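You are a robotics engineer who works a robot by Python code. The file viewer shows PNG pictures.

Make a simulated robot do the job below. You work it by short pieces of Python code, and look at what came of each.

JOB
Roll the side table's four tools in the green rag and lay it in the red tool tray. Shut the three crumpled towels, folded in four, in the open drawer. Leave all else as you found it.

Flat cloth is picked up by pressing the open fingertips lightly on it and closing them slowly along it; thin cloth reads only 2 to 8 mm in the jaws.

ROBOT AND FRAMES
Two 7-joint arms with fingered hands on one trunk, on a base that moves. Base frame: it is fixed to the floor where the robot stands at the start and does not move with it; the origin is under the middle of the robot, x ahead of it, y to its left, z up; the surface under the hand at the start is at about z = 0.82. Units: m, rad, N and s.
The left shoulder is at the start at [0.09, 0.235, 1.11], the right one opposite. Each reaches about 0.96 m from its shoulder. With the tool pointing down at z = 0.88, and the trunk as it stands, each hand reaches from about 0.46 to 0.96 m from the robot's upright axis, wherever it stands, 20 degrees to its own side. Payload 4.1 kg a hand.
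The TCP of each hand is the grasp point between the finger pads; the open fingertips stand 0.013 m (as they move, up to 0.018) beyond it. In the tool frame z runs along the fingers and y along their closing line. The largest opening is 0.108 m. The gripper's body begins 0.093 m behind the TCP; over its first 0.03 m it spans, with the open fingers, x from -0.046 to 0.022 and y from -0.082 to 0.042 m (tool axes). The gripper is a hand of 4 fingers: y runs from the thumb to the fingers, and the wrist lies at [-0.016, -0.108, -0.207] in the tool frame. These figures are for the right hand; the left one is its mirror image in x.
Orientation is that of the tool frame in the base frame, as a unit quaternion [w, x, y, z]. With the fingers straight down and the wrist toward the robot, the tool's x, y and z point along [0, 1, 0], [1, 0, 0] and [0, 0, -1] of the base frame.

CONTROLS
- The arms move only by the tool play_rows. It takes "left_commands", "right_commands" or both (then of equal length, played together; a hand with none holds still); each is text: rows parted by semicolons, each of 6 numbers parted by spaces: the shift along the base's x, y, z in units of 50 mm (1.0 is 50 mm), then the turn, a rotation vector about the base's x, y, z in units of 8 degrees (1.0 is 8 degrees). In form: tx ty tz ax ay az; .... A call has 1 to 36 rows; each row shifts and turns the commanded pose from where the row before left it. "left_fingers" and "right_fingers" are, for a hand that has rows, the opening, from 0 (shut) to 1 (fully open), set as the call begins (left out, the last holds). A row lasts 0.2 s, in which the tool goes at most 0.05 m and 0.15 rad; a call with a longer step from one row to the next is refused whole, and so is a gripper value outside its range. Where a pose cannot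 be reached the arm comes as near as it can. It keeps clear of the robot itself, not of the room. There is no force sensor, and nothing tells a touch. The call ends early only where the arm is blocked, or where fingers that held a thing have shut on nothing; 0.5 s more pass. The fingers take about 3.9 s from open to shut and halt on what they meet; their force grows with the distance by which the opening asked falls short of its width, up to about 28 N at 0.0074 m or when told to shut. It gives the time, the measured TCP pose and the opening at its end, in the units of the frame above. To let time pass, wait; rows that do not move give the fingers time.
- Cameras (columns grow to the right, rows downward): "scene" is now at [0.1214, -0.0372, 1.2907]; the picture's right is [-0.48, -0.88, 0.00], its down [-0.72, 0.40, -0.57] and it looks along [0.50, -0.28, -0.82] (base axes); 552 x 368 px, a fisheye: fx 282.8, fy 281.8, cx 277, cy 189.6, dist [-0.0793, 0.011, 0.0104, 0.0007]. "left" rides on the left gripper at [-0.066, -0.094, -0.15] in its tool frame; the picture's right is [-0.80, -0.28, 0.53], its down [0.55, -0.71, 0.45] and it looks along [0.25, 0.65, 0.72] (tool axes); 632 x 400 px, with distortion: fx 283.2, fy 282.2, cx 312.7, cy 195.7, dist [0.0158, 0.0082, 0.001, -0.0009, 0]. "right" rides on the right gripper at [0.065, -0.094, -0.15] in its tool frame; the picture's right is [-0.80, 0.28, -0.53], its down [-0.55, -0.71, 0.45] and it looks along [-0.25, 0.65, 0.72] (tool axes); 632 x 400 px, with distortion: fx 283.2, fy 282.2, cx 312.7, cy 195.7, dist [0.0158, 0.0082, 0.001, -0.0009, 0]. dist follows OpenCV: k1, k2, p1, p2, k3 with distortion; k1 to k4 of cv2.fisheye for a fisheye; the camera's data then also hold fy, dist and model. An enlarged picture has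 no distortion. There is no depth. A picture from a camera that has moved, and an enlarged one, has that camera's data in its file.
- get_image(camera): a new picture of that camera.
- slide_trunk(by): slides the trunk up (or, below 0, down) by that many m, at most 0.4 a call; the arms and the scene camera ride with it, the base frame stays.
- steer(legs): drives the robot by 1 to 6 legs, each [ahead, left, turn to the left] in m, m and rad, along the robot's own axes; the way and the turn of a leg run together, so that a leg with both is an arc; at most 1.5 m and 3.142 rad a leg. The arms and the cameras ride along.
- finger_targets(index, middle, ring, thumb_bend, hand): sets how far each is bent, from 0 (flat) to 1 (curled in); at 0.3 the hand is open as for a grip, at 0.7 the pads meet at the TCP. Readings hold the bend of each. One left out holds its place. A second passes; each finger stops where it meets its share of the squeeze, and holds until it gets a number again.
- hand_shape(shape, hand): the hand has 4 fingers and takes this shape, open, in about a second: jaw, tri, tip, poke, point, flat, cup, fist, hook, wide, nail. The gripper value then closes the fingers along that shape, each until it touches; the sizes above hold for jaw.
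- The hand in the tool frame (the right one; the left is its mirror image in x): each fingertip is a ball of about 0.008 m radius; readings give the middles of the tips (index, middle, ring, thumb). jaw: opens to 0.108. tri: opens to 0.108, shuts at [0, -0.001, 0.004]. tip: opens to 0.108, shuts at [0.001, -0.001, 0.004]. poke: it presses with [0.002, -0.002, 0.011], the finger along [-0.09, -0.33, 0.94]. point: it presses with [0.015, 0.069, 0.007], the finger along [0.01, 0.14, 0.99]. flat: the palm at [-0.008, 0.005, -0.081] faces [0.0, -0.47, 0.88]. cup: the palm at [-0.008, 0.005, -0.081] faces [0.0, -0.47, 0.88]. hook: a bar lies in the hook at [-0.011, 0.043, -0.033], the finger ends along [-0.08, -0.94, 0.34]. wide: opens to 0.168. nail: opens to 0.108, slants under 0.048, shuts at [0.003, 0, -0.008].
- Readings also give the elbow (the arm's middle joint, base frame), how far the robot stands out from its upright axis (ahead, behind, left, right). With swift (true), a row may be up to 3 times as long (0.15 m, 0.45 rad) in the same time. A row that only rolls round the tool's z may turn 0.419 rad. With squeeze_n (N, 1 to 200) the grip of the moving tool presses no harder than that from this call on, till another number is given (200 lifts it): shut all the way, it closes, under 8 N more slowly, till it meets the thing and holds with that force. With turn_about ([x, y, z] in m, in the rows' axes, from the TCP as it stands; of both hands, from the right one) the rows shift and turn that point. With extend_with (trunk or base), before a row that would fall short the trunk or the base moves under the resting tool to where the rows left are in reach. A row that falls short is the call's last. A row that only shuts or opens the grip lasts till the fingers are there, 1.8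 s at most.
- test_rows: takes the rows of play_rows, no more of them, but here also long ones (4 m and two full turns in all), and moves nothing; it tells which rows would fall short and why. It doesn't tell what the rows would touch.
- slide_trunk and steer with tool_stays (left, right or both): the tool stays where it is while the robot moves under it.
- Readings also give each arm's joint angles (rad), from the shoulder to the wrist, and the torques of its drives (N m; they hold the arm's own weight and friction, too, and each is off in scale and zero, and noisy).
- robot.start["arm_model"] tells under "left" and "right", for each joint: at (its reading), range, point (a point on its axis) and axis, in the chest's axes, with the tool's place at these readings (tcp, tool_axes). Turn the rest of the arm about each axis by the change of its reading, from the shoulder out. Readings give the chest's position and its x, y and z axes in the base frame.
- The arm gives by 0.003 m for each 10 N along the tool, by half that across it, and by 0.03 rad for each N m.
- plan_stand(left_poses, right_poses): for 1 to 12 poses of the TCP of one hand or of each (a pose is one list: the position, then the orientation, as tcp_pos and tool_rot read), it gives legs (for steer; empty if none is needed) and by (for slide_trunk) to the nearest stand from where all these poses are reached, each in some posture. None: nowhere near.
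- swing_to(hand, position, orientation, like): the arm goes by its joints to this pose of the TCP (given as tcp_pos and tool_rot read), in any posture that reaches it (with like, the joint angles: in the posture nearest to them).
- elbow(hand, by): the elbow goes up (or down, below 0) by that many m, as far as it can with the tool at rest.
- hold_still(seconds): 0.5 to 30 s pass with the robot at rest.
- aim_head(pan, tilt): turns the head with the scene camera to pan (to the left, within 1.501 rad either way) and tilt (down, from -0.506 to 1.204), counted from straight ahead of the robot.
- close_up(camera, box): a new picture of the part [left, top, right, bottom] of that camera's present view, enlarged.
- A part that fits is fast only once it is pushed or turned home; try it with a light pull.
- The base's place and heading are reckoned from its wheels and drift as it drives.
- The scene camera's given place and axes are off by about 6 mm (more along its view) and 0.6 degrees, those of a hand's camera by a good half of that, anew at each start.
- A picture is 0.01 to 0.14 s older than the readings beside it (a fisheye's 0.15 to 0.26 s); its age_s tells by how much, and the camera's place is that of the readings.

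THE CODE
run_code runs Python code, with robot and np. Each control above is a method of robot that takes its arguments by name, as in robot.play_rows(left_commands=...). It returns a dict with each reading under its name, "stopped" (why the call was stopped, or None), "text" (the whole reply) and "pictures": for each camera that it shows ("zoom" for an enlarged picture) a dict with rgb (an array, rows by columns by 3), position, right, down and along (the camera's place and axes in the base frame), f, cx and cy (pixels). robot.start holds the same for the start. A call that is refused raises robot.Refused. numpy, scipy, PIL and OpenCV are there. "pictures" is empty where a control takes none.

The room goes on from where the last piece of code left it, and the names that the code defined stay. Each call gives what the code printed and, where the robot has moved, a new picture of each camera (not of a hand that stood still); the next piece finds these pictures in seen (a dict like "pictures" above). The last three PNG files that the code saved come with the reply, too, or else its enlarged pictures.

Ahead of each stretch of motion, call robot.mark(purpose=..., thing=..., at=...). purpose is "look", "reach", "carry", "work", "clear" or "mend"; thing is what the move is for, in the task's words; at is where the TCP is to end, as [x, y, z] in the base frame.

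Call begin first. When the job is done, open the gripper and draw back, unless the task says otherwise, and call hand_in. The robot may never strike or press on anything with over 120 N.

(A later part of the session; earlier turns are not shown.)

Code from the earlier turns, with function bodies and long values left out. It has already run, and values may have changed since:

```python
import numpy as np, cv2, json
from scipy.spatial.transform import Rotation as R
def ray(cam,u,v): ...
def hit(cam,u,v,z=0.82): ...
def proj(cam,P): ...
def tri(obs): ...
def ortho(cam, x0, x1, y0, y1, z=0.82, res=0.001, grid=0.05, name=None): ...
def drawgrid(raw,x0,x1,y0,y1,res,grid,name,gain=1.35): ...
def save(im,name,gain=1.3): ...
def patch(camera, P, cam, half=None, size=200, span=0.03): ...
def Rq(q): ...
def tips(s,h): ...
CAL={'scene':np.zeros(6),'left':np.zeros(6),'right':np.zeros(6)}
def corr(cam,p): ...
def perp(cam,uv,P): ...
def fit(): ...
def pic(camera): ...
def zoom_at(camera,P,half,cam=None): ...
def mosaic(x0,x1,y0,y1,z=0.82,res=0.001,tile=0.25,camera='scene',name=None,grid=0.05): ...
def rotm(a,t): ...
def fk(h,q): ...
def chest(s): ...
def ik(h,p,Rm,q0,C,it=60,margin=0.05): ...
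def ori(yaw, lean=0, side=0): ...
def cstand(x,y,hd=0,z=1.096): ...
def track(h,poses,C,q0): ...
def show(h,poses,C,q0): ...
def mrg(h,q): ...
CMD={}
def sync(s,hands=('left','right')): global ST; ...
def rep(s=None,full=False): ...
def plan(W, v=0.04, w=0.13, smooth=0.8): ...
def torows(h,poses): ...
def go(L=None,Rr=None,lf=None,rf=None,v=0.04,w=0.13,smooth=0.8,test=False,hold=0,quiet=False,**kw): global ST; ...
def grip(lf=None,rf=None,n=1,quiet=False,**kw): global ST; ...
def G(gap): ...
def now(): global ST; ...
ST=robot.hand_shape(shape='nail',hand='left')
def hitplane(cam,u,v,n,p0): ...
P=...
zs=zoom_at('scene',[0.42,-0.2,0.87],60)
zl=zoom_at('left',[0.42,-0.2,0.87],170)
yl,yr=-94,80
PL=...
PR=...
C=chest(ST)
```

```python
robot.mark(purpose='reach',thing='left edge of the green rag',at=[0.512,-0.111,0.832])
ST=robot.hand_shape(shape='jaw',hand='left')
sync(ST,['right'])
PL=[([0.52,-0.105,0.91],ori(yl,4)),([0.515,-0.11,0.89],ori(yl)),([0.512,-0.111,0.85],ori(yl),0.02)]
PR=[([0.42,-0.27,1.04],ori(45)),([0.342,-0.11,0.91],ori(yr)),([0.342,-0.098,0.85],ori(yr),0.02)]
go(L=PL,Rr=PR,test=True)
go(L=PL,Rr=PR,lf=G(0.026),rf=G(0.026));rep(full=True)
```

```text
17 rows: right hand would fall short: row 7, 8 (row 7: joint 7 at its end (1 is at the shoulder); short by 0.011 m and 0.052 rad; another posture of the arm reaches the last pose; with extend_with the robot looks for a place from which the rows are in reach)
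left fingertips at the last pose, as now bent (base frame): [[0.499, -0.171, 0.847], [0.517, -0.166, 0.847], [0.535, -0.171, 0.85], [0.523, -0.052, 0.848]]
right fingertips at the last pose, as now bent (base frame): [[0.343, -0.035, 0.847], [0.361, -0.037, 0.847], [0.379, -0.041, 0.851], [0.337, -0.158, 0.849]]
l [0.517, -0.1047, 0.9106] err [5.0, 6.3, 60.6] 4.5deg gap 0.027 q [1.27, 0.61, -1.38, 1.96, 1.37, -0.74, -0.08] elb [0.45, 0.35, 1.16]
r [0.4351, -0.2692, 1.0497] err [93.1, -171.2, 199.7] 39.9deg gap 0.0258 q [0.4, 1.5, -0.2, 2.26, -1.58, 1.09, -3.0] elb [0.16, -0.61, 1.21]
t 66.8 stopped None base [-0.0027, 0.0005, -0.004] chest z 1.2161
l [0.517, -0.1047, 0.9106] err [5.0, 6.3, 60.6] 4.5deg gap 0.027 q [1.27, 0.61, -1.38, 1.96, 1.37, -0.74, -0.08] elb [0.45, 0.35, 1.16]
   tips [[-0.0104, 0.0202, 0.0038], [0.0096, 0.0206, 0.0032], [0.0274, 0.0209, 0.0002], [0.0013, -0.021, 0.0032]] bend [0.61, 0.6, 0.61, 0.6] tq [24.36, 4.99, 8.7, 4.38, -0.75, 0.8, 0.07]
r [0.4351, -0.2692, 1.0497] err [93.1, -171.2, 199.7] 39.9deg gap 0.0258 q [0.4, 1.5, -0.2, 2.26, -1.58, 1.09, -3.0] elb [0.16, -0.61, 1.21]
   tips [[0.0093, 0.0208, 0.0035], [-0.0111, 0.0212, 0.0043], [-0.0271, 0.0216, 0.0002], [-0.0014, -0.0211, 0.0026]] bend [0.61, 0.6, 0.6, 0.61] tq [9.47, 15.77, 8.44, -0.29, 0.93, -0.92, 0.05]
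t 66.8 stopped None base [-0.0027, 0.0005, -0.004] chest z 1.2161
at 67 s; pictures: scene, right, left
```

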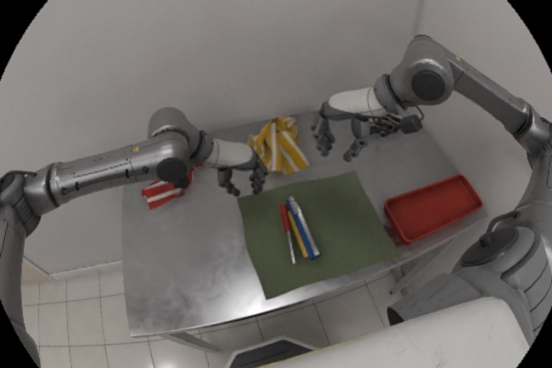

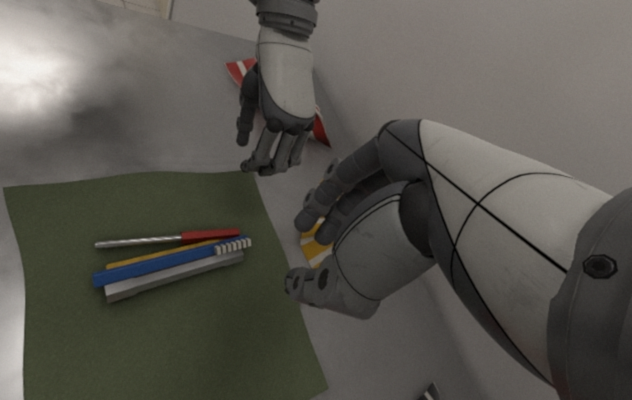

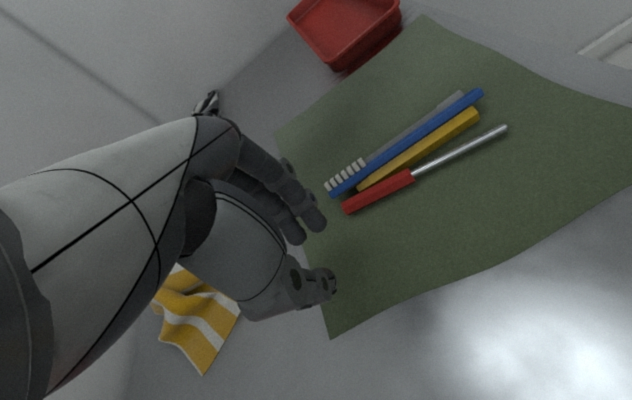

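```python
sync(ST)
def go(L=None,Rr=None,lf=None,rf=None,v=0.04,w=0.13,smooth=0.8,test=False,hold=0,quiet=False,force=False,**kw):
    global ST
    W={}
    if L is not None: W['left']=L
    if Rr is not None: W['right']=Rr
    o=plan(W,v,w,smooth)
    for h in o: o[h]+= [o[h][-1]]*hold
    rows={h:torows(h,o[h]) for h in o};N=len(next(iter(rows.values())))
    if N<=36: tr=rows
    else:
        idx=np.unique(np.linspace(0,N-1,36).round().astype(int));tr={h:torows(h,[o[h][i] for i in idx]) for h in o}
    t=robot.test_rows(**{h+'_commands':';'.join(tr[h]) for h in tr});ok='would fall short' not in t['text']
    if test or not ok: print(N,'rows:','\n'.join(l for l in t['text'].split('\n') if 'fingertips at' not in l)[:900])
    if test: return ok
    if not ok and not force: raise RuntimeError('not in reach; nothing moved')
    nch=int(np.ceil(N/36));b=np.linspace(0,N,nch+1).astype(int)
    for c in range(nch):
        a={h+'_commands':';'.join(rows[h][b[c]:b[c+1]]) for h in rows}
        if c==0:
            if lf is not None: a['left_fingers']=float(lf)
            if rf is not None: a['right_fingers']=float(rf)
        s=robot.play_rows(**a,**kw);ST=s
        for h in o: CMD[h]=o[h][b[c+1]-1]
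        far=max(np.linalg.norm(np.array(s[h+'_tcp_pos'])-CMD[h][0]) for h in o)
        if s['stopped'] or far>0.012:
            print('STOPPED',s['stopped'],s['text'][:300]);rep();sync(s,list(W));raise RuntimeError('stopped or short')
    if not quiet: rep()
    return s
def q2(Rm): q=R.from_matrix(Rm).as_quat();return [float(q[3]),float(q[0]),float(q[1]),float(q[2])]
C=chest(ST);qa=np.array(ST['right_joint angles'])
for tp,tR in (([0.37,-0.18,0.96],ori(70)),([0.345,-0.11,0.92],ori(78))):
  for q0 in ([1.2,1.0,-1.4,2.3,0.9,-0.7,0.3],[0.9,1.0,-1.1,2.3,1.0,-1.0,0.3]):
    qb,e,P=ik('right',tp,tR,q0,C);print(np.round(qb,2),e)
    print([np.round(C[0]+C[1]@fk('right',qa+(qb-qa)*f)[0],2).tolist() for f in np.linspace(0,1,7)])
show('right',PR[1:]+[([0.342,-0.098,0.8315],ori(yr)),([0.338,-0.16,0.88],ori(yr,10)),([0.334,-0.222,0.862],ori(yr,30))],C,qb)
```

```text
[ 1.91  1.39 -2.37  2.34 -1.45  0.18  2.86] 0.004566246779105419
[[0.43, -0.27, 1.05], [0.43, -0.18, 1.05], [0.44, -0.13, 1.06], [0.46, -0.11, 1.04], [0.45, -0.14, 1.0], [0.42, -0.17, 0.97], [0.37, -0.18, 0.96]]
[ 0.33  1.   -0.32  2.46  1.42 -1.38 -0.06] 0.07130680249134184
[[0.43, -0.27, 1.05], [0.39, -0.14, 1.18], [0.43, -0.14, 1.33], [0.55, -0.22, 1.36], [0.62, -0.27, 1.22], [0.58, -0.25, 1.04], [0.42, -0.2, 0.94]]
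[ 1.78  1.07 -2.52  2.46 -0.4  -0.31  1.68] 0.009236648799053162
[[0.43, -0.27, 1.05], [0.39, -0.14, 1.07], [0.37, -0.06, 1.1], [0.38, -0.01, 1.1], [0.38, -0.01, 1.04], [0.37, -0.04, 0.97], [0.35, -0.11, 0.92]]
[ 0.4   0.81 -0.62  2.46  1.18 -1.4  -0.04] 0.07352542224230998
[[0.43, -0.27, 1.05], [0.39, -0.13, 1.16], [0.43, -0.12, 1.3], [0.55, -0.18, 1.31], [0.62, -0.2, 1.17], [0.57, -0.16, 0.99], [0.4, -0.12, 0.89]]
Traceback (most recent call last):
  File "code33", line 37, in <module>
    show('right',PR[1:]+[([0.342,-0.098,0.8315],ori(yr)),([0.338,-0.16,0.88],ori(yr,10)),([0.334,-0.222,0.862],ori(yr,30))],C,qb)
    ~~~~^^^^^^^^^^^^^^^^^^^^^^^^^^^^^^^^^^^^^^^^^^^^^^^^^^^^^^^^^^^^^^^^^^^^^^^^^^^^^^^^^^^^^^^^^^^^^^^^^^^^^^^^^^^^^^^^^^^^^^^^^
  File "code10", line 50, in show
    for (p,Rm),(q,e,P) in zip(poses,track(h,poses,C,q0)):
                                    ~~~~~^^^^^^^^^^^^^^
  File "code10", line 41, in track
    for p,Rm in poses:
        ^^^^
ValueError: too many values to unpack (expected 2)
at 67 s; pictures: none, as the robot has not moved
```

```python
def show(h,poses,C,q0):
    poses=[x[:2] for x in poses]
    for (p,Rm),(q,e,P) in zip(poses,track(h,poses,C,q0)):
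        print(h[0],np.round(p,2),'err %.3f'%e,np.round(q,2),'elb',np.round(P[3],2))
tp,tR=[0.342,-0.10,0.90],ori(yr)
qb,e,P=ik('right',tp,tR,[1.7,1.05,-2.0,2.33,-2.1,0.35,-2.65],C);print(np.round(qb,2),e,np.round(P[3],2))
pts=[np.round(C[0]+C[1]@fk('right',qa+(qb-qa)*f)[0],2).tolist() for f in np.linspace(0,1,7)];print(pts)
assert e<0.002 and min(p[2] for p in pts)>0.88
robot.mark(purpose='reach',thing='left edge of the green rag',at=[0.342,-0.098,0.832])
s=robot.swing_to(hand='right',position=tp,orientation=q2(tR),like=qb.tolist());ST=s;CMD['right']=(np.array(tp),tR);rep()
PL=[([0.512,-0.111,0.8315],ori(yl)),([0.511,-0.123,0.8315],ori(yl)),([0.508,-0.17,0.882],ori(yl,-12)),([0.504,-0.232,0.866],ori(yl,-32))]
PR=[([0.342,-0.098,0.8315],ori(yr)),([0.341,-0.11,0.8315],ori(yr)),([0.338,-0.16,0.88],ori(yr,10)),([0.334,-0.222,0.862],ori(yr,30))]
go(L=PL,Rr=PR,test=True)
```

```text
[ 1.61  1.07 -1.96  2.37 -2.21  0.4  -2.59] 1.8288034039096528e-05 [ 0.39 -0.47  1.31]
[[0.43, -0.27, 1.05], [0.44, -0.22, 1.02], [0.44, -0.16, 1.0], [0.42, -0.12, 0.97], [0.4, -0.09, 0.95], [0.37, -0.08, 0.92], [0.34, -0.1, 0.9]]
l [0.517, -0.1047, 0.9106] err [0.0, 0.0, 0.0] 0.1deg gap 0.027 q [1.27, 0.61, -1.38, 1.96, 1.37, -0.74, -0.07] elb [0.45, 0.35, 1.16]
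r [0.3417, -0.1006, 0.9] err [-0.3, -0.6, 0.0] 0.3deg gap 0.0258 q [1.59, 1.08, -1.93, 2.39, -2.22, 0.42, -2.6] elb [0.38, -0.47, 1.31]
t 69.8 stopped None base [-0.0027, 0.0005, -0.004] chest z 1.2163
9 rows: every row is in reach
at 70 s; pictures: scene, right
```

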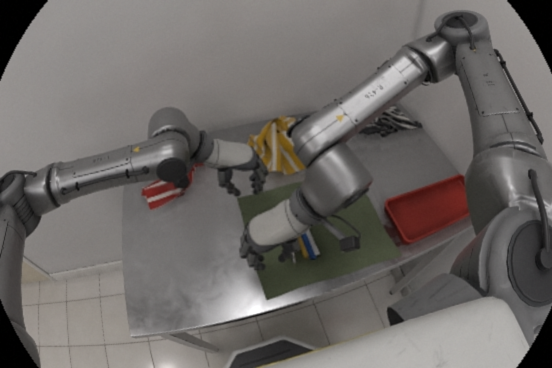

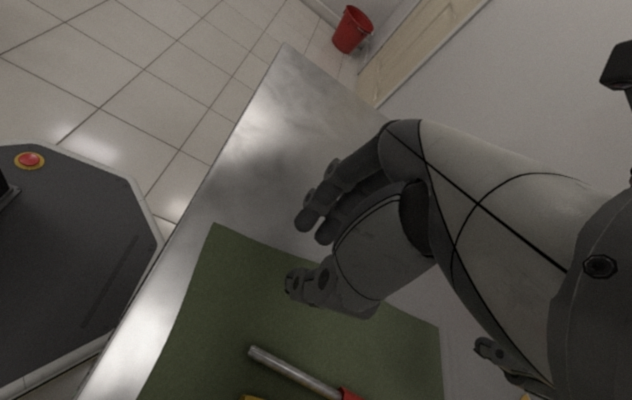

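```python
go(L=[([0.512,-0.111,0.845],ori(yl),0.03),([0.512,-0.111,0.8315],ori(yl),0.01)],Rr=[([0.340,-0.098,0.845],ori(yr),0.03),([0.340,-0.098,0.8315],ori(yr),0.01)],quiet=True);rep(full=True)
save([zoom_at('left',[0.5,-0.11,0.825],90),zoom_at('right',[0.335,-0.1,0.825],90)],'a.png',1.5)
```

```text
l [0.5116, -0.1114, 0.8332] err [-0.4, -0.4, 1.7] 0.1deg gap 0.027 q [1.2, 0.51, -1.46, 1.85, 1.25, -0.74, -0.06] elb [0.45, 0.32, 1.11]
   tips [[-0.0104, 0.0202, 0.0038], [0.0102, 0.0202, 0.0049], [0.0274, 0.0209, 0.0002], [0.0013, -0.021, 0.0032]] bend [0.61, 0.61, 0.61, 0.6] tq [22.4, 4.41, 7.11, 4.47, -0.59, 0.52, -0.02]
r [0.3395, -0.098, 0.8333] err [-0.5, 0.0, 1.8] 0.2deg gap 0.0258 q [1.37, 1.02, -1.87, 2.31, -2.39, 0.47, -2.57] elb [0.39, -0.47, 1.24]
   tips [[0.0093, 0.0208, 0.0035], [-0.0111, 0.0212, 0.0043], [-0.0271, 0.0216, 0.0002], [-0.0014, -0.0211, 0.0026]] bend [0.6, 0.6, 0.6, 0.61] tq [14.54, 5.57, 4.9, 2.74, 0.56, -0.45, 0.11]
t 71.3 stopped None base [-0.0027, 0.0005, -0.004] chest z 1.2165
at 71 s; pictures: scene, right, left, a.png
```

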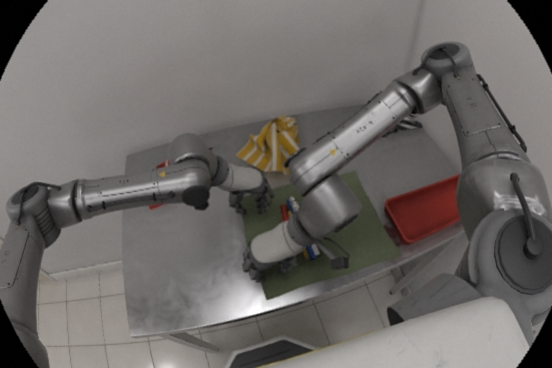

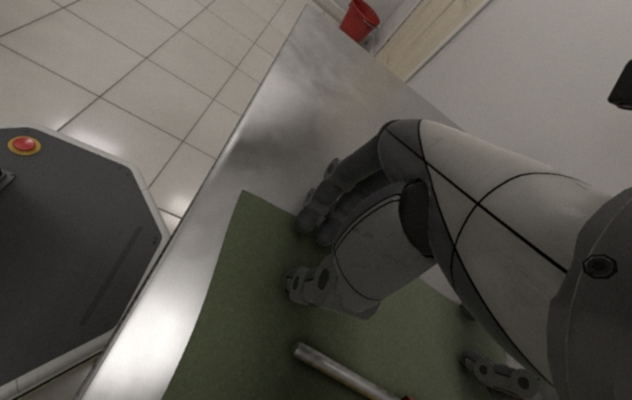

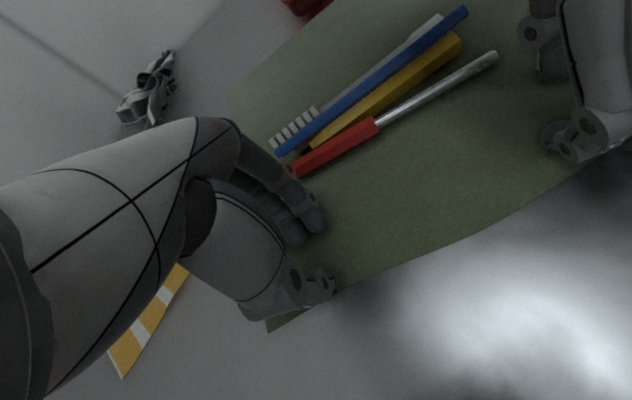

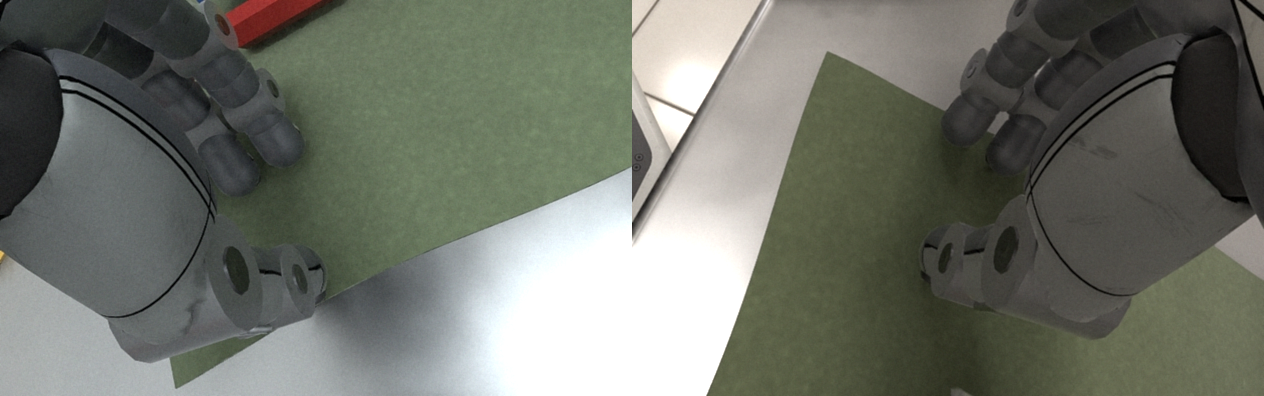

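```python
robot.mark(purpose='work',thing='fold the edge of the green rag over the tools',at=[0.504,-0.232,0.866])
go(L=[([0.511,-0.122,0.8315],ori(yl),0.0025)],Rr=[([0.339,-0.109,0.8315],ori(yr),0.0025)],lf=0,rf=0,smooth=0,hold=2,squeeze_n=15,quiet=True);rep(full=True)
save([zoom_at('left',[0.48,-0.11,0.825],120),zoom_at('right',[0.335,-0.1,0.825],120)],'a.png',1.5)
```

```text
l [0.5106, -0.1222, 0.8341] err [-0.4, -0.2, 2.6] 0.2deg gap 0.0 q [1.2, 0.48, -1.46, 1.83, 1.24, -0.75, -0.05] elb [0.45, 0.31, 1.11]
   tips [[-0.0097, 0.0028, 0.0042], [0.0097, 0.0024, 0.0048], [0.0262, -0.0005, 0.0004], [-0.0004, -0.0095, 0.003]] bend [0.7, 0.71, 0.72, 0.7] tq [21.78, 4.51, 5.77, 3.65, -0.46, 0.03, -0.06]
r [0.3393, -0.109, 0.8341] err [0.3, 0.0, 2.6] 0.2deg gap 0.0 q [1.39, 1.04, -1.9, 2.32, -2.39, 0.44, -2.59] elb [0.39, -0.48, 1.24]
   tips [[0.0091, 0.0025, 0.0048], [-0.0104, 0.0018, 0.0049], [-0.0275, 0.0004, 0.0012], [0.0007, -0.01, 0.0041]] bend [0.69, 0.71, 0.71, 0.7] tq [13.39, 5.33, 4.39, 2.7, 0.64, -0.48, 0.01]
t 73.2 stopped None base [-0.0027, 0.0005, -0.004] chest z 1.2164
at 73 s; pictures: scene, right, left, a.png
```

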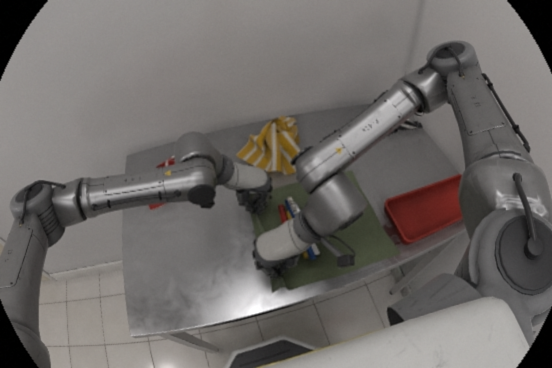

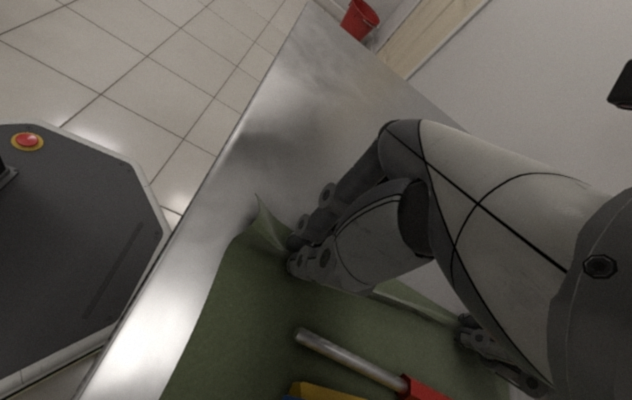

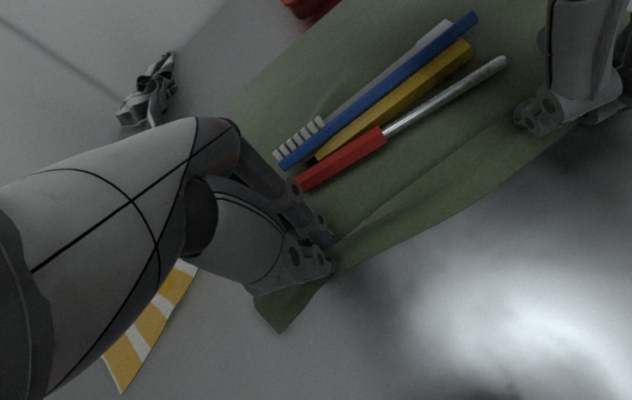

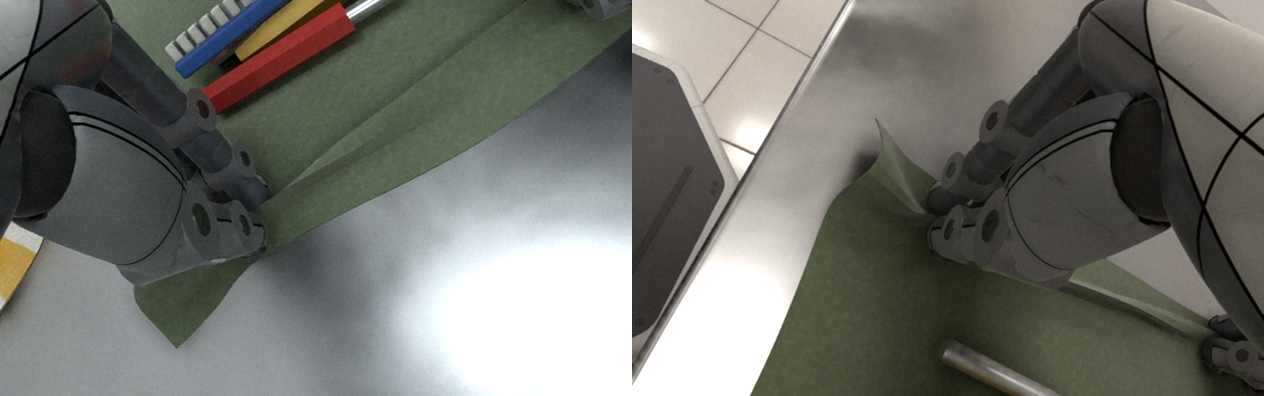

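```python
go(L=[([0.510,-0.132,0.86],ori(yl,-5)),([0.508,-0.165,0.882],ori(yl,-14))],Rr=[([0.338,-0.12,0.858],ori(yr,4)),([0.336,-0.152,0.878],ori(yr,12))],v=0.015);
save([zoom_at('left',[0.45,-0.17,0.86],150),zoom_at('right',[0.335,-0.16,0.85],150)],'a.png',1.5)
```

```text
l [0.5076, -0.1647, 0.8821] err [-0.4, 0.3, 0.1] 0.3deg gap 0.0 q [1.41, 0.31, -1.46, 1.73, 1.36, -1.0, 0.07] elb [0.47, 0.22, 1.17]
r [0.336, -0.1527, 0.8786] err [0.0, -0.7, 0.6] 0.1deg gap 0.0 q [1.5, 1.31, -2.09, 2.36, -2.43, 0.06, -2.69] elb [0.32, -0.54, 1.3]
t 75.6 stopped None base [-0.0027, 0.0005, -0.004] chest z 1.2163
at 76 s; pictures: scene, right, left, a.png
```

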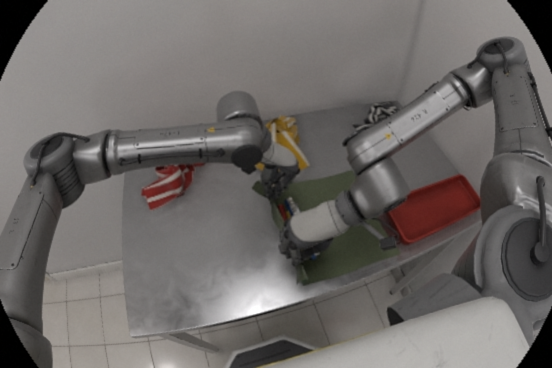

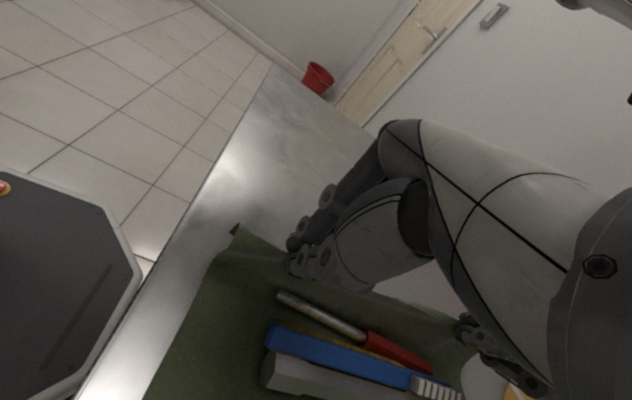

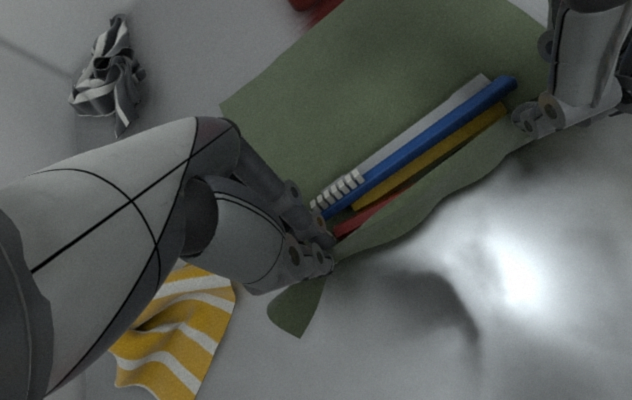

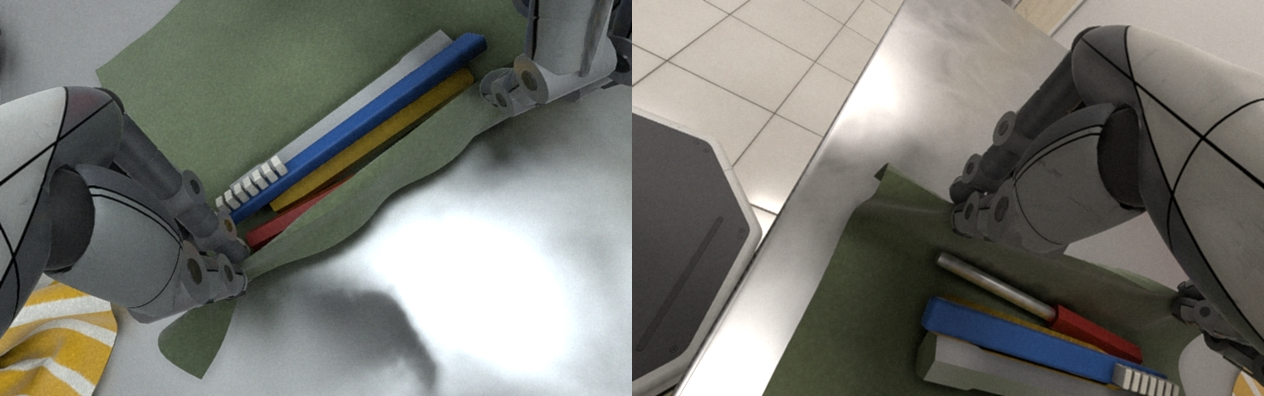

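```python
go(L=[([0.506,-0.205,0.882],ori(yl,-23)),([0.504,-0.235,0.866],ori(yl,-32))],Rr=[([0.334,-0.195,0.875],ori(yr,22)),([0.333,-0.225,0.857],ori(yr,31))],v=0.015,w=0.08);
save([zoom_at('left',[0.45,-0.22,0.85],150),zoom_at('right',[0.335,-0.21,0.84],150)],'a.png',1.6)
```

```text
l [0.5042, -0.2346, 0.8659] err [0.2, 0.4, -0.1] 0.1deg gap 0.0 q [1.56, -0.07, -1.52, 1.26, 1.52, -1.23, -0.01] elb [0.44, 0.07, 1.18]
r [0.3331, -0.2249, 0.8574] err [0.1, 0.1, 0.4] 0.4deg gap 0.0 q [1.29, 1.47, -2.16, 2.11, -2.62, -0.58, -2.75] elb [0.25, -0.58, 1.27]
t 80.4 stopped None base [-0.0027, 0.0005, -0.004] chest z 1.2153
at 80 s; pictures: scene, right, left, a.png
```

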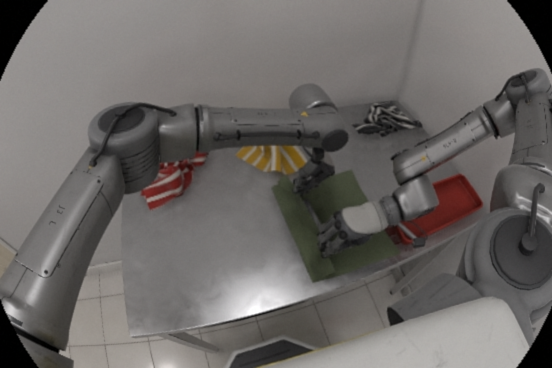

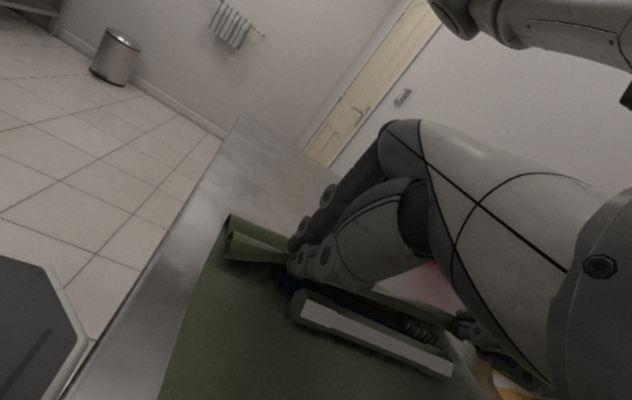

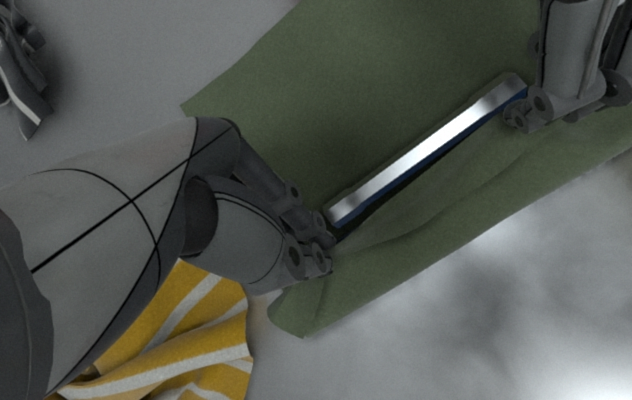

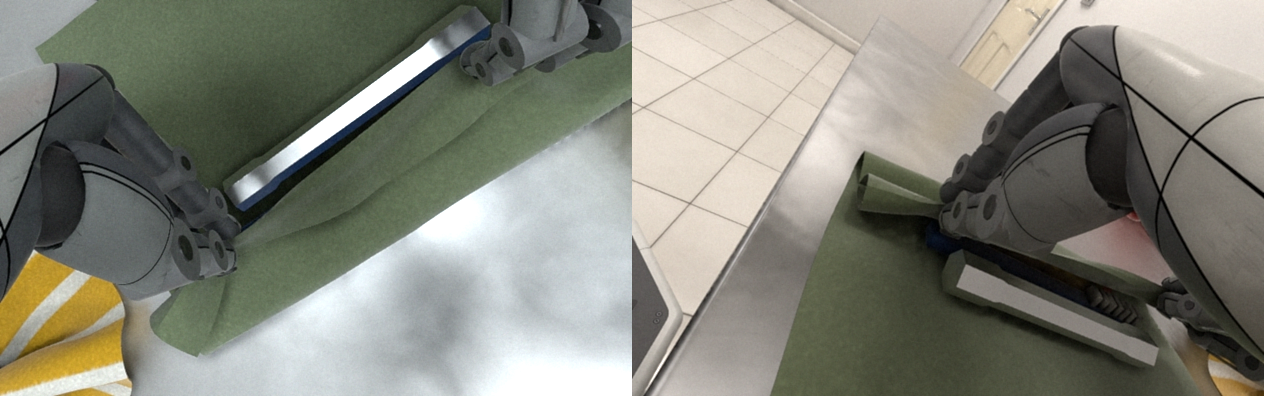

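```python
zl,zr=zoom_at('left',[0.45,-0.22,0.85],150),zoom_at('right',[0.335,-0.21,0.84],150)
print([np.round(hit(zr,*uv,0.8415),3) for uv in ((332,263),(325,287),(526,349),(521,367))])
print([np.round(hit(zl,*uv,0.8415),3) for uv in ((470,13),(484,25),(229,187),(240,208))])
print([np.round(hit(zl,*uv,0.835),3) for uv in ((205,355),(400,238),(620,108))])
m=mosaic(0.24,0.60,-0.46,-0.08,z=0.835,res=0.0006,name='a.png',grid=0.02)
```

```text
[array([ 0.337, -0.248,  0.842]), array([ 0.331, -0.263,  0.842]), array([ 0.485, -0.252,  0.842]), array([ 0.464, -0.267,  0.842])]
[array([ 0.343, -0.248,  0.842]), array([ 0.342, -0.24 ,  0.842]), array([ 0.485, -0.253,  0.842]), array([ 0.487, -0.24 ,  0.842])]
[array([ 0.558, -0.184,  0.835]), array([ 0.431, -0.18 ,  0.835]), array([ 0.325, -0.176,  0.835])]
at 80 s; pictures: a.png
```

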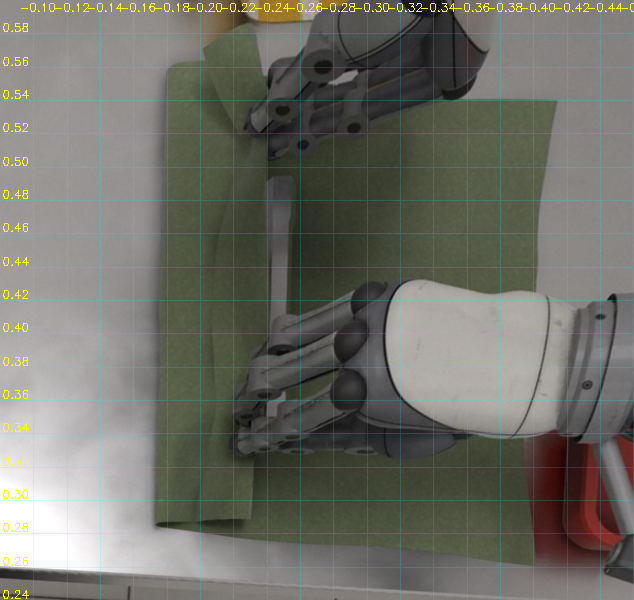

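```python
go(L=[([0.503,-0.255,0.864],ori(yl,-30)),([0.502,-0.270,0.854],ori(yl,-28))],Rr=[([0.332,-0.247,0.86],ori(yr,31)),([0.331,-0.262,0.852],ori(yr,30))],v=0.01,w=0.08);
save([zoom_at('left',[0.45,-0.25,0.85],150),zoom_at('right',[0.335,-0.24,0.84],150)],'b.png',1.6)
m=mosaic(0.24,0.60,-0.46,-0.08,z=0.835,res=0.0006,name='a.png',grid=0.02)
```

```text
l [0.5017, -0.2705, 0.8538] err [-0.3, -0.5, -0.2] 0.2deg gap 0.0 q [1.54, -0.14, -1.5, 1.15, 1.5, -1.18, -0.05] elb [0.42, 0.05, 1.17]
r [0.3307, -0.2623, 0.8524] err [-0.3, -0.3, 0.4] 0.3deg gap 0.0 q [1.32, 1.52, -2.22, 2.07, -2.71, -0.65, -2.69] elb [0.24, -0.59, 1.28]
t 82.1 stopped None base [-0.0027, 0.0005, -0.004] chest z 1.2153
at 82 s; pictures: scene, right, left, b.png, a.png
```

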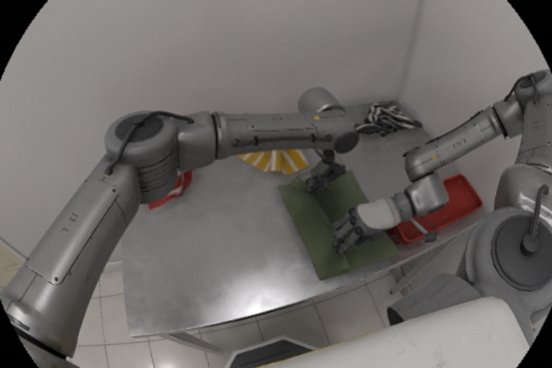

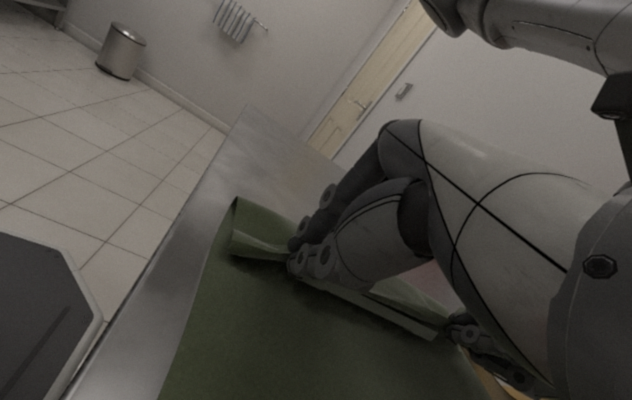

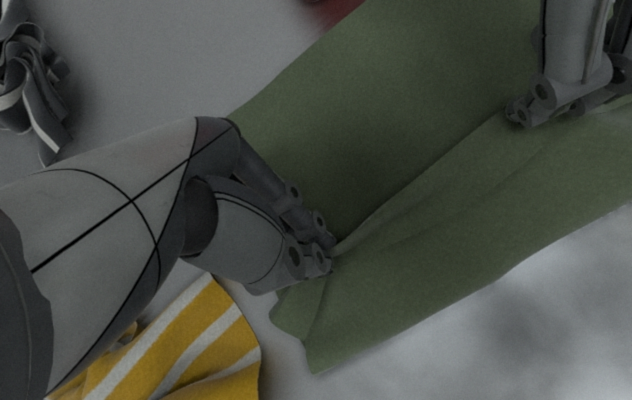

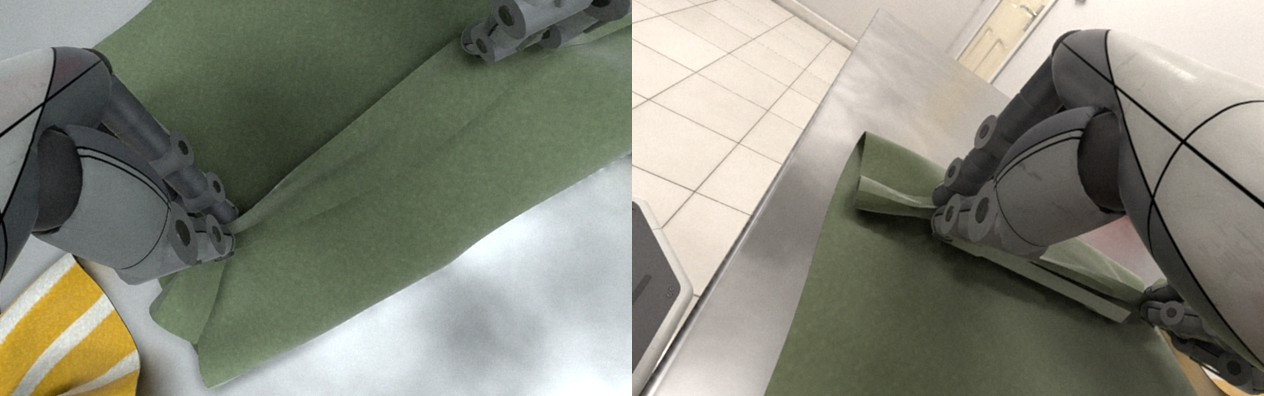

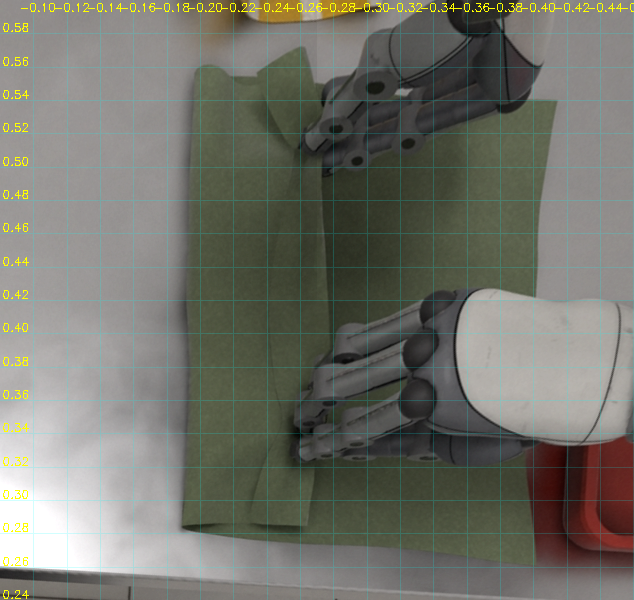

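```python
robot.mark(purpose='clear',thing='green rag',at=[0.45,-0.24,0.92])
grip(lf=G(0.022),rf=G(0.022),quiet=True)
go(L=[([0.50,-0.275,0.885],ori(yl,-25),0.02),([0.49,-0.22,0.925],ori(yl,0))],Rr=[([0.331,-0.272,0.885],ori(yr,28),0.02),([0.37,-0.36,0.96],ori(55,10))],lf=G(0.05),rf=G(0.05))
save([zoom_at('left',[0.42,-0.25,0.84],150),zoom_at('scene',[0.42,-0.25,0.84],70)],'b.png',1.6)
m=mosaic(0.24,0.60,-0.46,-0.08,z=0.835,res=0.0006,name='a.png',grid=0.02)
```

```text
8 rows: right hand would fall short: row 5, 6, 7, 8 (row 5: joint 3, 5 at its end (1 is at the shoulder); short by 0.027 m and 0.122 rad; another posture of the arm reaches the last pose; with extend_with the robot looks for a place from which the rows are in reach)
Traceback (most recent call last):
  File "code41", line 4, in <module>
    go(L=[([0.50,-0.275,0.885],ori(yl,-25),0.02),([0.49,-0.22,0.925],ori(yl,0))],Rr=[([0.331,-0.272,0.885],ori(yr,28),0.02),([0.37,-0.36,0.96],ori(55,10))],lf=G(0.05),rf=G(0.05))
    ~~^^^^^^^^^^^^^^^^^^^^^^^^^^^^^^^^^^^^^^^^^^^^^^^^^^^^^^^^^^^^^^^^^^^^^^^^^^^^^^^^^^^^^^^^^^^^^^^^^^^^^^^^^^^^^^^^^^^^^^^^^^^^^^^^^^^^^^^^^^^^^^^^^^^^^^^^^^^^^^^^^^^^^^^^^^^^
  File "code33", line 17, in go
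    if not ok and not force: raise RuntimeError('not in reach; nothing moved')
                             ^^^^^^^^^^^^^^^^^^^^^^^^^^^^^^^^^^^^^^^^^^^^^^^^^
RuntimeError: not in reach; nothing moved
at 83 s; pictures: scene, right, left
```

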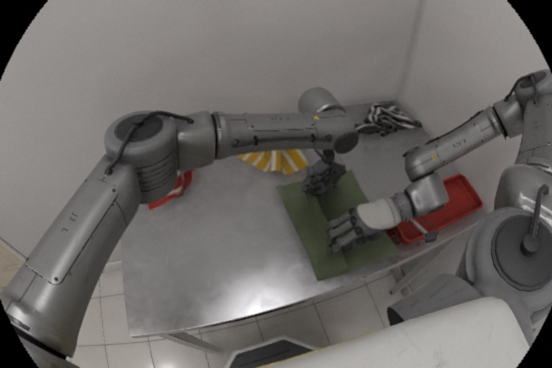

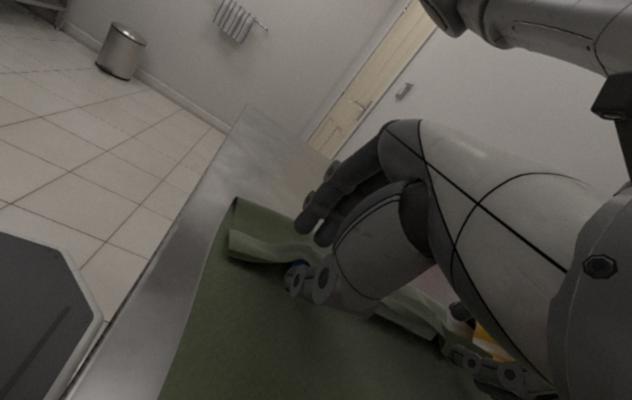

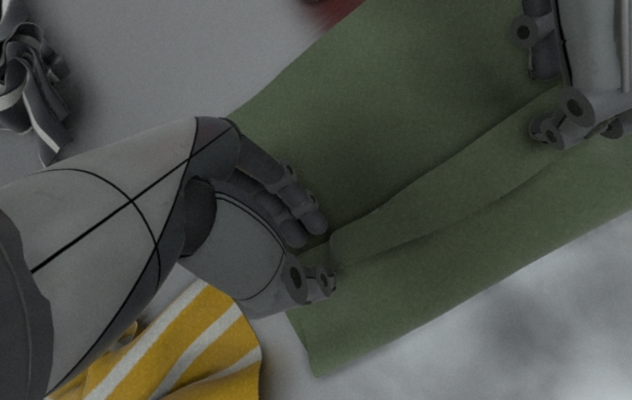

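```python
PL=[([0.50,-0.275,0.885],ori(yl,-25),0.02),([0.49,-0.22,0.925],ori(yl,0))]
for tgt in (([0.42,-0.36,0.95],ori(60,28)),([0.40,-0.33,0.95],ori(75,32)),([0.45,-0.40,0.95],ori(40,25))):
    PR=[([0.335,-0.272,0.885],ori(yr,32),0.02),tgt]
    if go(L=PL,Rr=PR,test=True): break
go(L=PL,Rr=PR,lf=G(0.05),rf=G(0.05))
save([zoom_at('left',[0.42,-0.25,0.84],150),zoom_at('scene',[0.42,-0.25,0.84],70)],'b.png',1.6)
m=mosaic(0.24,0.60,-0.46,-0.08,z=0.835,res=0.0006,name='a.png',grid=0.02)
```

```text
8 rows: every row is in reach
l [0.489, -0.2201, 0.9251] err [-1.0, -0.1, 0.1] 0.5deg gap 0.0498 q [1.41, 0.32, -1.41, 1.79, 1.31, -0.82, 0.14] elb [0.47, 0.23, 1.17]
r [0.4201, -0.3608, 0.9495] err [0.1, -0.8, -0.5] 0.1deg gap 0.0486 q [1.88, 1.83, -2.5, 2.04, -2.87, -0.61, -2.18] elb [0.13, -0.6, 1.34]
t 87.5 stopped None base [-0.0027, 0.0005, -0.004] chest z 1.216
at 87 s; pictures: scene, right, left, b.png, a.png
```

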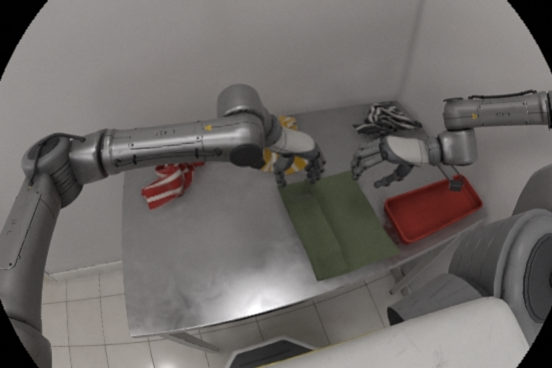

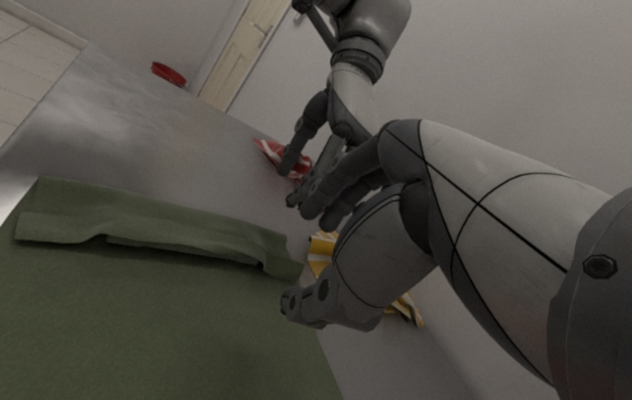

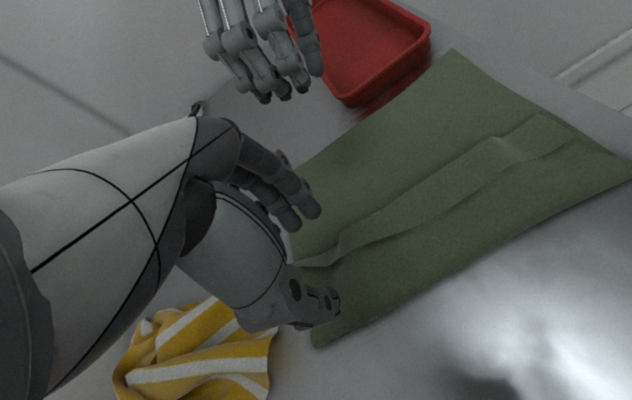

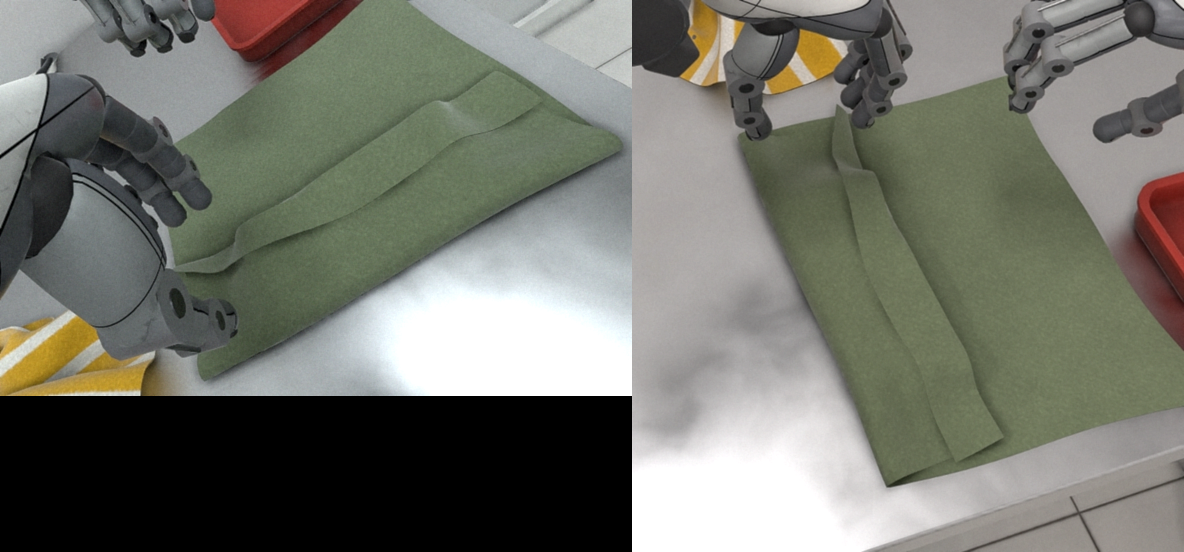

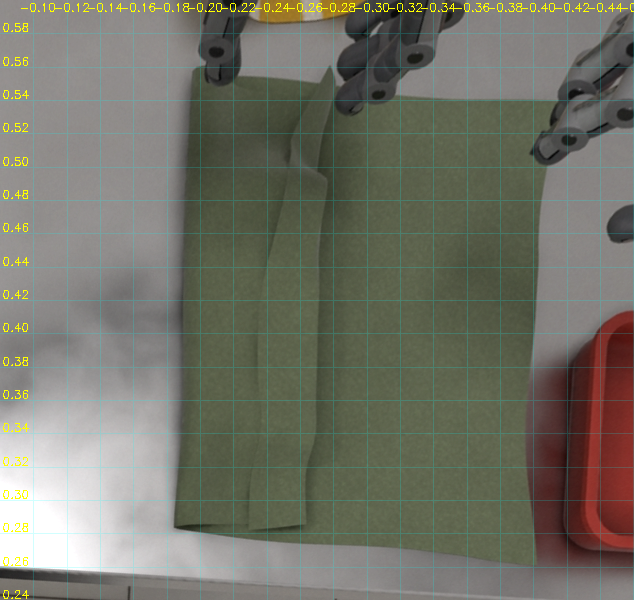

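```python
from scipy.ndimage import gaussian_filter
def zoom_region(camera,x0,x1,y0,y1,z0,z1):
    cam=pic(camera);P=np.array([[x,y,z] for x in np.linspace(x0,x1,4) for y in np.linspace(y0,y1,4) for z in (z0,z1)])
    uv=proj(cam,P);uv=uv[uv[:,0]>-9000];H,W=cam['rgb'].shape[:2]
    lo=np.maximum(uv.min(0)-3,0);hi=np.minimum(uv.max(0)+3,[W,H])
    return corr(robot.close_up(camera=camera,box=[int(lo[0]),int(lo[1]),int(hi[0]),int(hi[1])])['pictures']['zoom'],CAL[camera])
def sweep(cams,x0,x1,y0,y1,z0=0.816,z1=0.875,dz=0.0015,res=0.001,win=6,s1=1.0,s2=5):
    zs=np.arange(z0,z1,dz);S=[]
    for z in zs:
        F=[]
        for c in cams:
            o=ortho(c,x0,x1,y0,y1,z,res,0).astype(float);g=np.log(o.mean(2)+8);f=gaussian_filter(g,s1)-gaussian_filter(g,s2)
            f=f/np.sqrt(gaussian_filter(f*f,win)+1e-6);F.append(f*(o.sum(2)>0))
        S.append(np.mean([gaussian_filter(F[i]*F[j],win) for i in range(len(F)) for j in range(i)],0))
    S=np.array(S);return zs[S.argmax(0)],S.max(0)
def hshow(Z,Q,x0,x1,y0,y1,res,name,zmax=0.06,thr=0.3,scale=2):
    c=cv2.applyColorMap(np.clip((Z-0.82)/zmax*255,0,255).astype(np.uint8),cv2.COLORMAP_TURBO)[:,:,::-1].copy();c[Q<thr]=0
    c=cv2.resize(c,None,fx=scale,fy=scale,interpolation=cv2.INTER_NEAREST);drawgrid(c,x0,x1,y0,y1,res/scale,0.02,name,gain=1)
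B=(0.28,0.56,-0.32,-0.16)
cs=[zoom_region(n,*B,0.82,0.86) for n in ('scene','left')]
Z,Q=sweep(cs,*B);hshow(Z,Q,*B,0.001,'a.png',zmax=0.05)
for x in (0.31,0.36,0.39,0.42,0.44,0.46,0.48):
    i=int((B[1]-x)/0.001);print(x,[ (int(round((Z[i,j]-0.82)*1000)) if Q[i,j]>0.3 else None) for j in range(20,130,10)])
save([zoom_at('right',[0.42,-0.26,0.84],130)],'b.png',1.8)
```

```text
0.31 [5, -4, None, None, 15, 11, 9, None, 15, 11, None]
0.36 [33, 3, -4, None, 45, 23, 24, None, 29, 24, None]
0.39 [35, 9, -4, 23, 36, 24, 14, None, 30, 24, None]
0.42 [50, 12, -4, 23, 23, 24, 24, None, 27, 24, 20]
0.44 [45, 11, -4, 23, 23, 27, 26, None, 29, 26, None]
0.46 [45, 11, -4, 24, 23, 32, 29, 27, 30, 27, 23]
0.48 [35, 8, -4, 26, 24, 24, 29, 27, 30, 26, 21]
at 87 s; pictures: a.png, b.png
```

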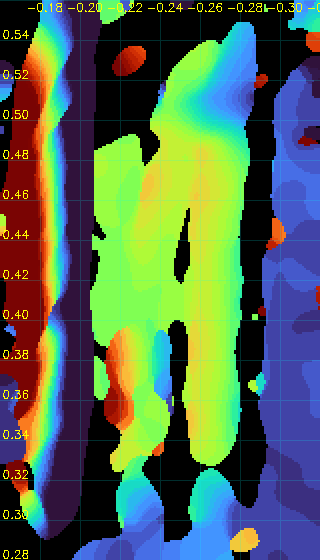

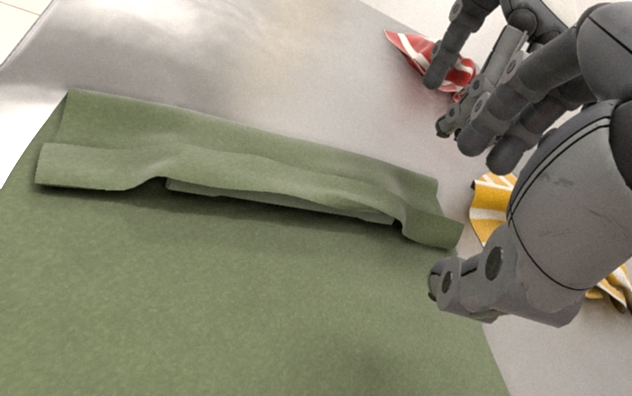

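```python
PL=[([0.44,-0.185,0.90],ori(-93)),([0.425,-0.177,0.875],ori(-93),0.02)]
for tgt in (([0.56,-0.47,0.99],ori(35,15)),([0.58,-0.45,1.0],ori(45,25)),([0.55,-0.45,0.97],ori(45,25))):
    PR=[([0.50,-0.41,0.97],ori(52,25)),tgt]
    if go(L=PL,Rr=PR,test=True): break
robot.mark(purpose='reach',thing='hem of the green rag',at=[0.425,-0.177,0.858])
go(L=PL,Rr=PR,lf=1.0,hold=3);rep(full=True)
```

```text
7 rows: right hand would fall short: row 5, 6 (row 5: joint 3, 5 at its end (1 is at the shoulder); short by 0.022 m and 0.087 rad; another posture of the arm reaches the last pose; with extend_with the robot looks for a place from which the rows are in reach)
7 rows: every row is in reach
l [0.4246, -0.1766, 0.8748] err [-0.4, 0.4, -0.2] 0.2deg gap 0.1049 q [1.25, 0.39, -1.5, 2.02, 0.99, -0.84, 0.36] elb [0.46, 0.27, 1.12]
r [0.5798, -0.4503, 0.9997] err [-0.2, -0.3, -0.3] 0.1deg gap 0.0486 q [1.92, 1.62, -2.43, 1.63, -2.78, -0.61, -1.9] elb [0.21, -0.58, 1.37]
t 89.6 stopped None base [-0.0027, 0.0005, -0.004] chest z 1.2171
l [0.4246, -0.1766, 0.8748] err [-0.4, 0.4, -0.2] 0.2deg gap 0.1049 q [1.25, 0.39, -1.5, 2.02, 0.99, -0.84, 0.36] elb [0.46, 0.27, 1.12]
   tips [[-0.0092, 0.0613, 0.004], [0.0099, 0.0614, 0.0045], [0.0282, 0.0621, -0.0004], [0.0073, -0.062, 0.002]] bend [0.3, 0.3, 0.3, 0.31] tq [22.75, 3.23, 8.43, 5.03, -0.86, 0.72, 0.02]
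r [0.5798, -0.4503, 0.9997] err [-0.2, -0.3, -0.3] 0.1deg gap 0.0486 q [1.92, 1.62, -2.43, 1.63, -2.78, -0.61, -1.9] elb [0.21, -0.58, 1.37]
   tips [[0.0079, 0.0334, 0.0036], [-0.0092, 0.0322, 0.0046], [-0.0282, 0.0331, 0.0], [-0.0023, -0.0334, 0.0032]] bend [0.51, 0.52, 0.52, 0.52] tq [12.93, -1.75, 7.67, -2.43, 0.62, -0.34, 0.11]
t 89.6 stopped None base [-0.0027, 0.0005, -0.004] chest z 1.2171
at 90 s; pictures: scene, right, left
```

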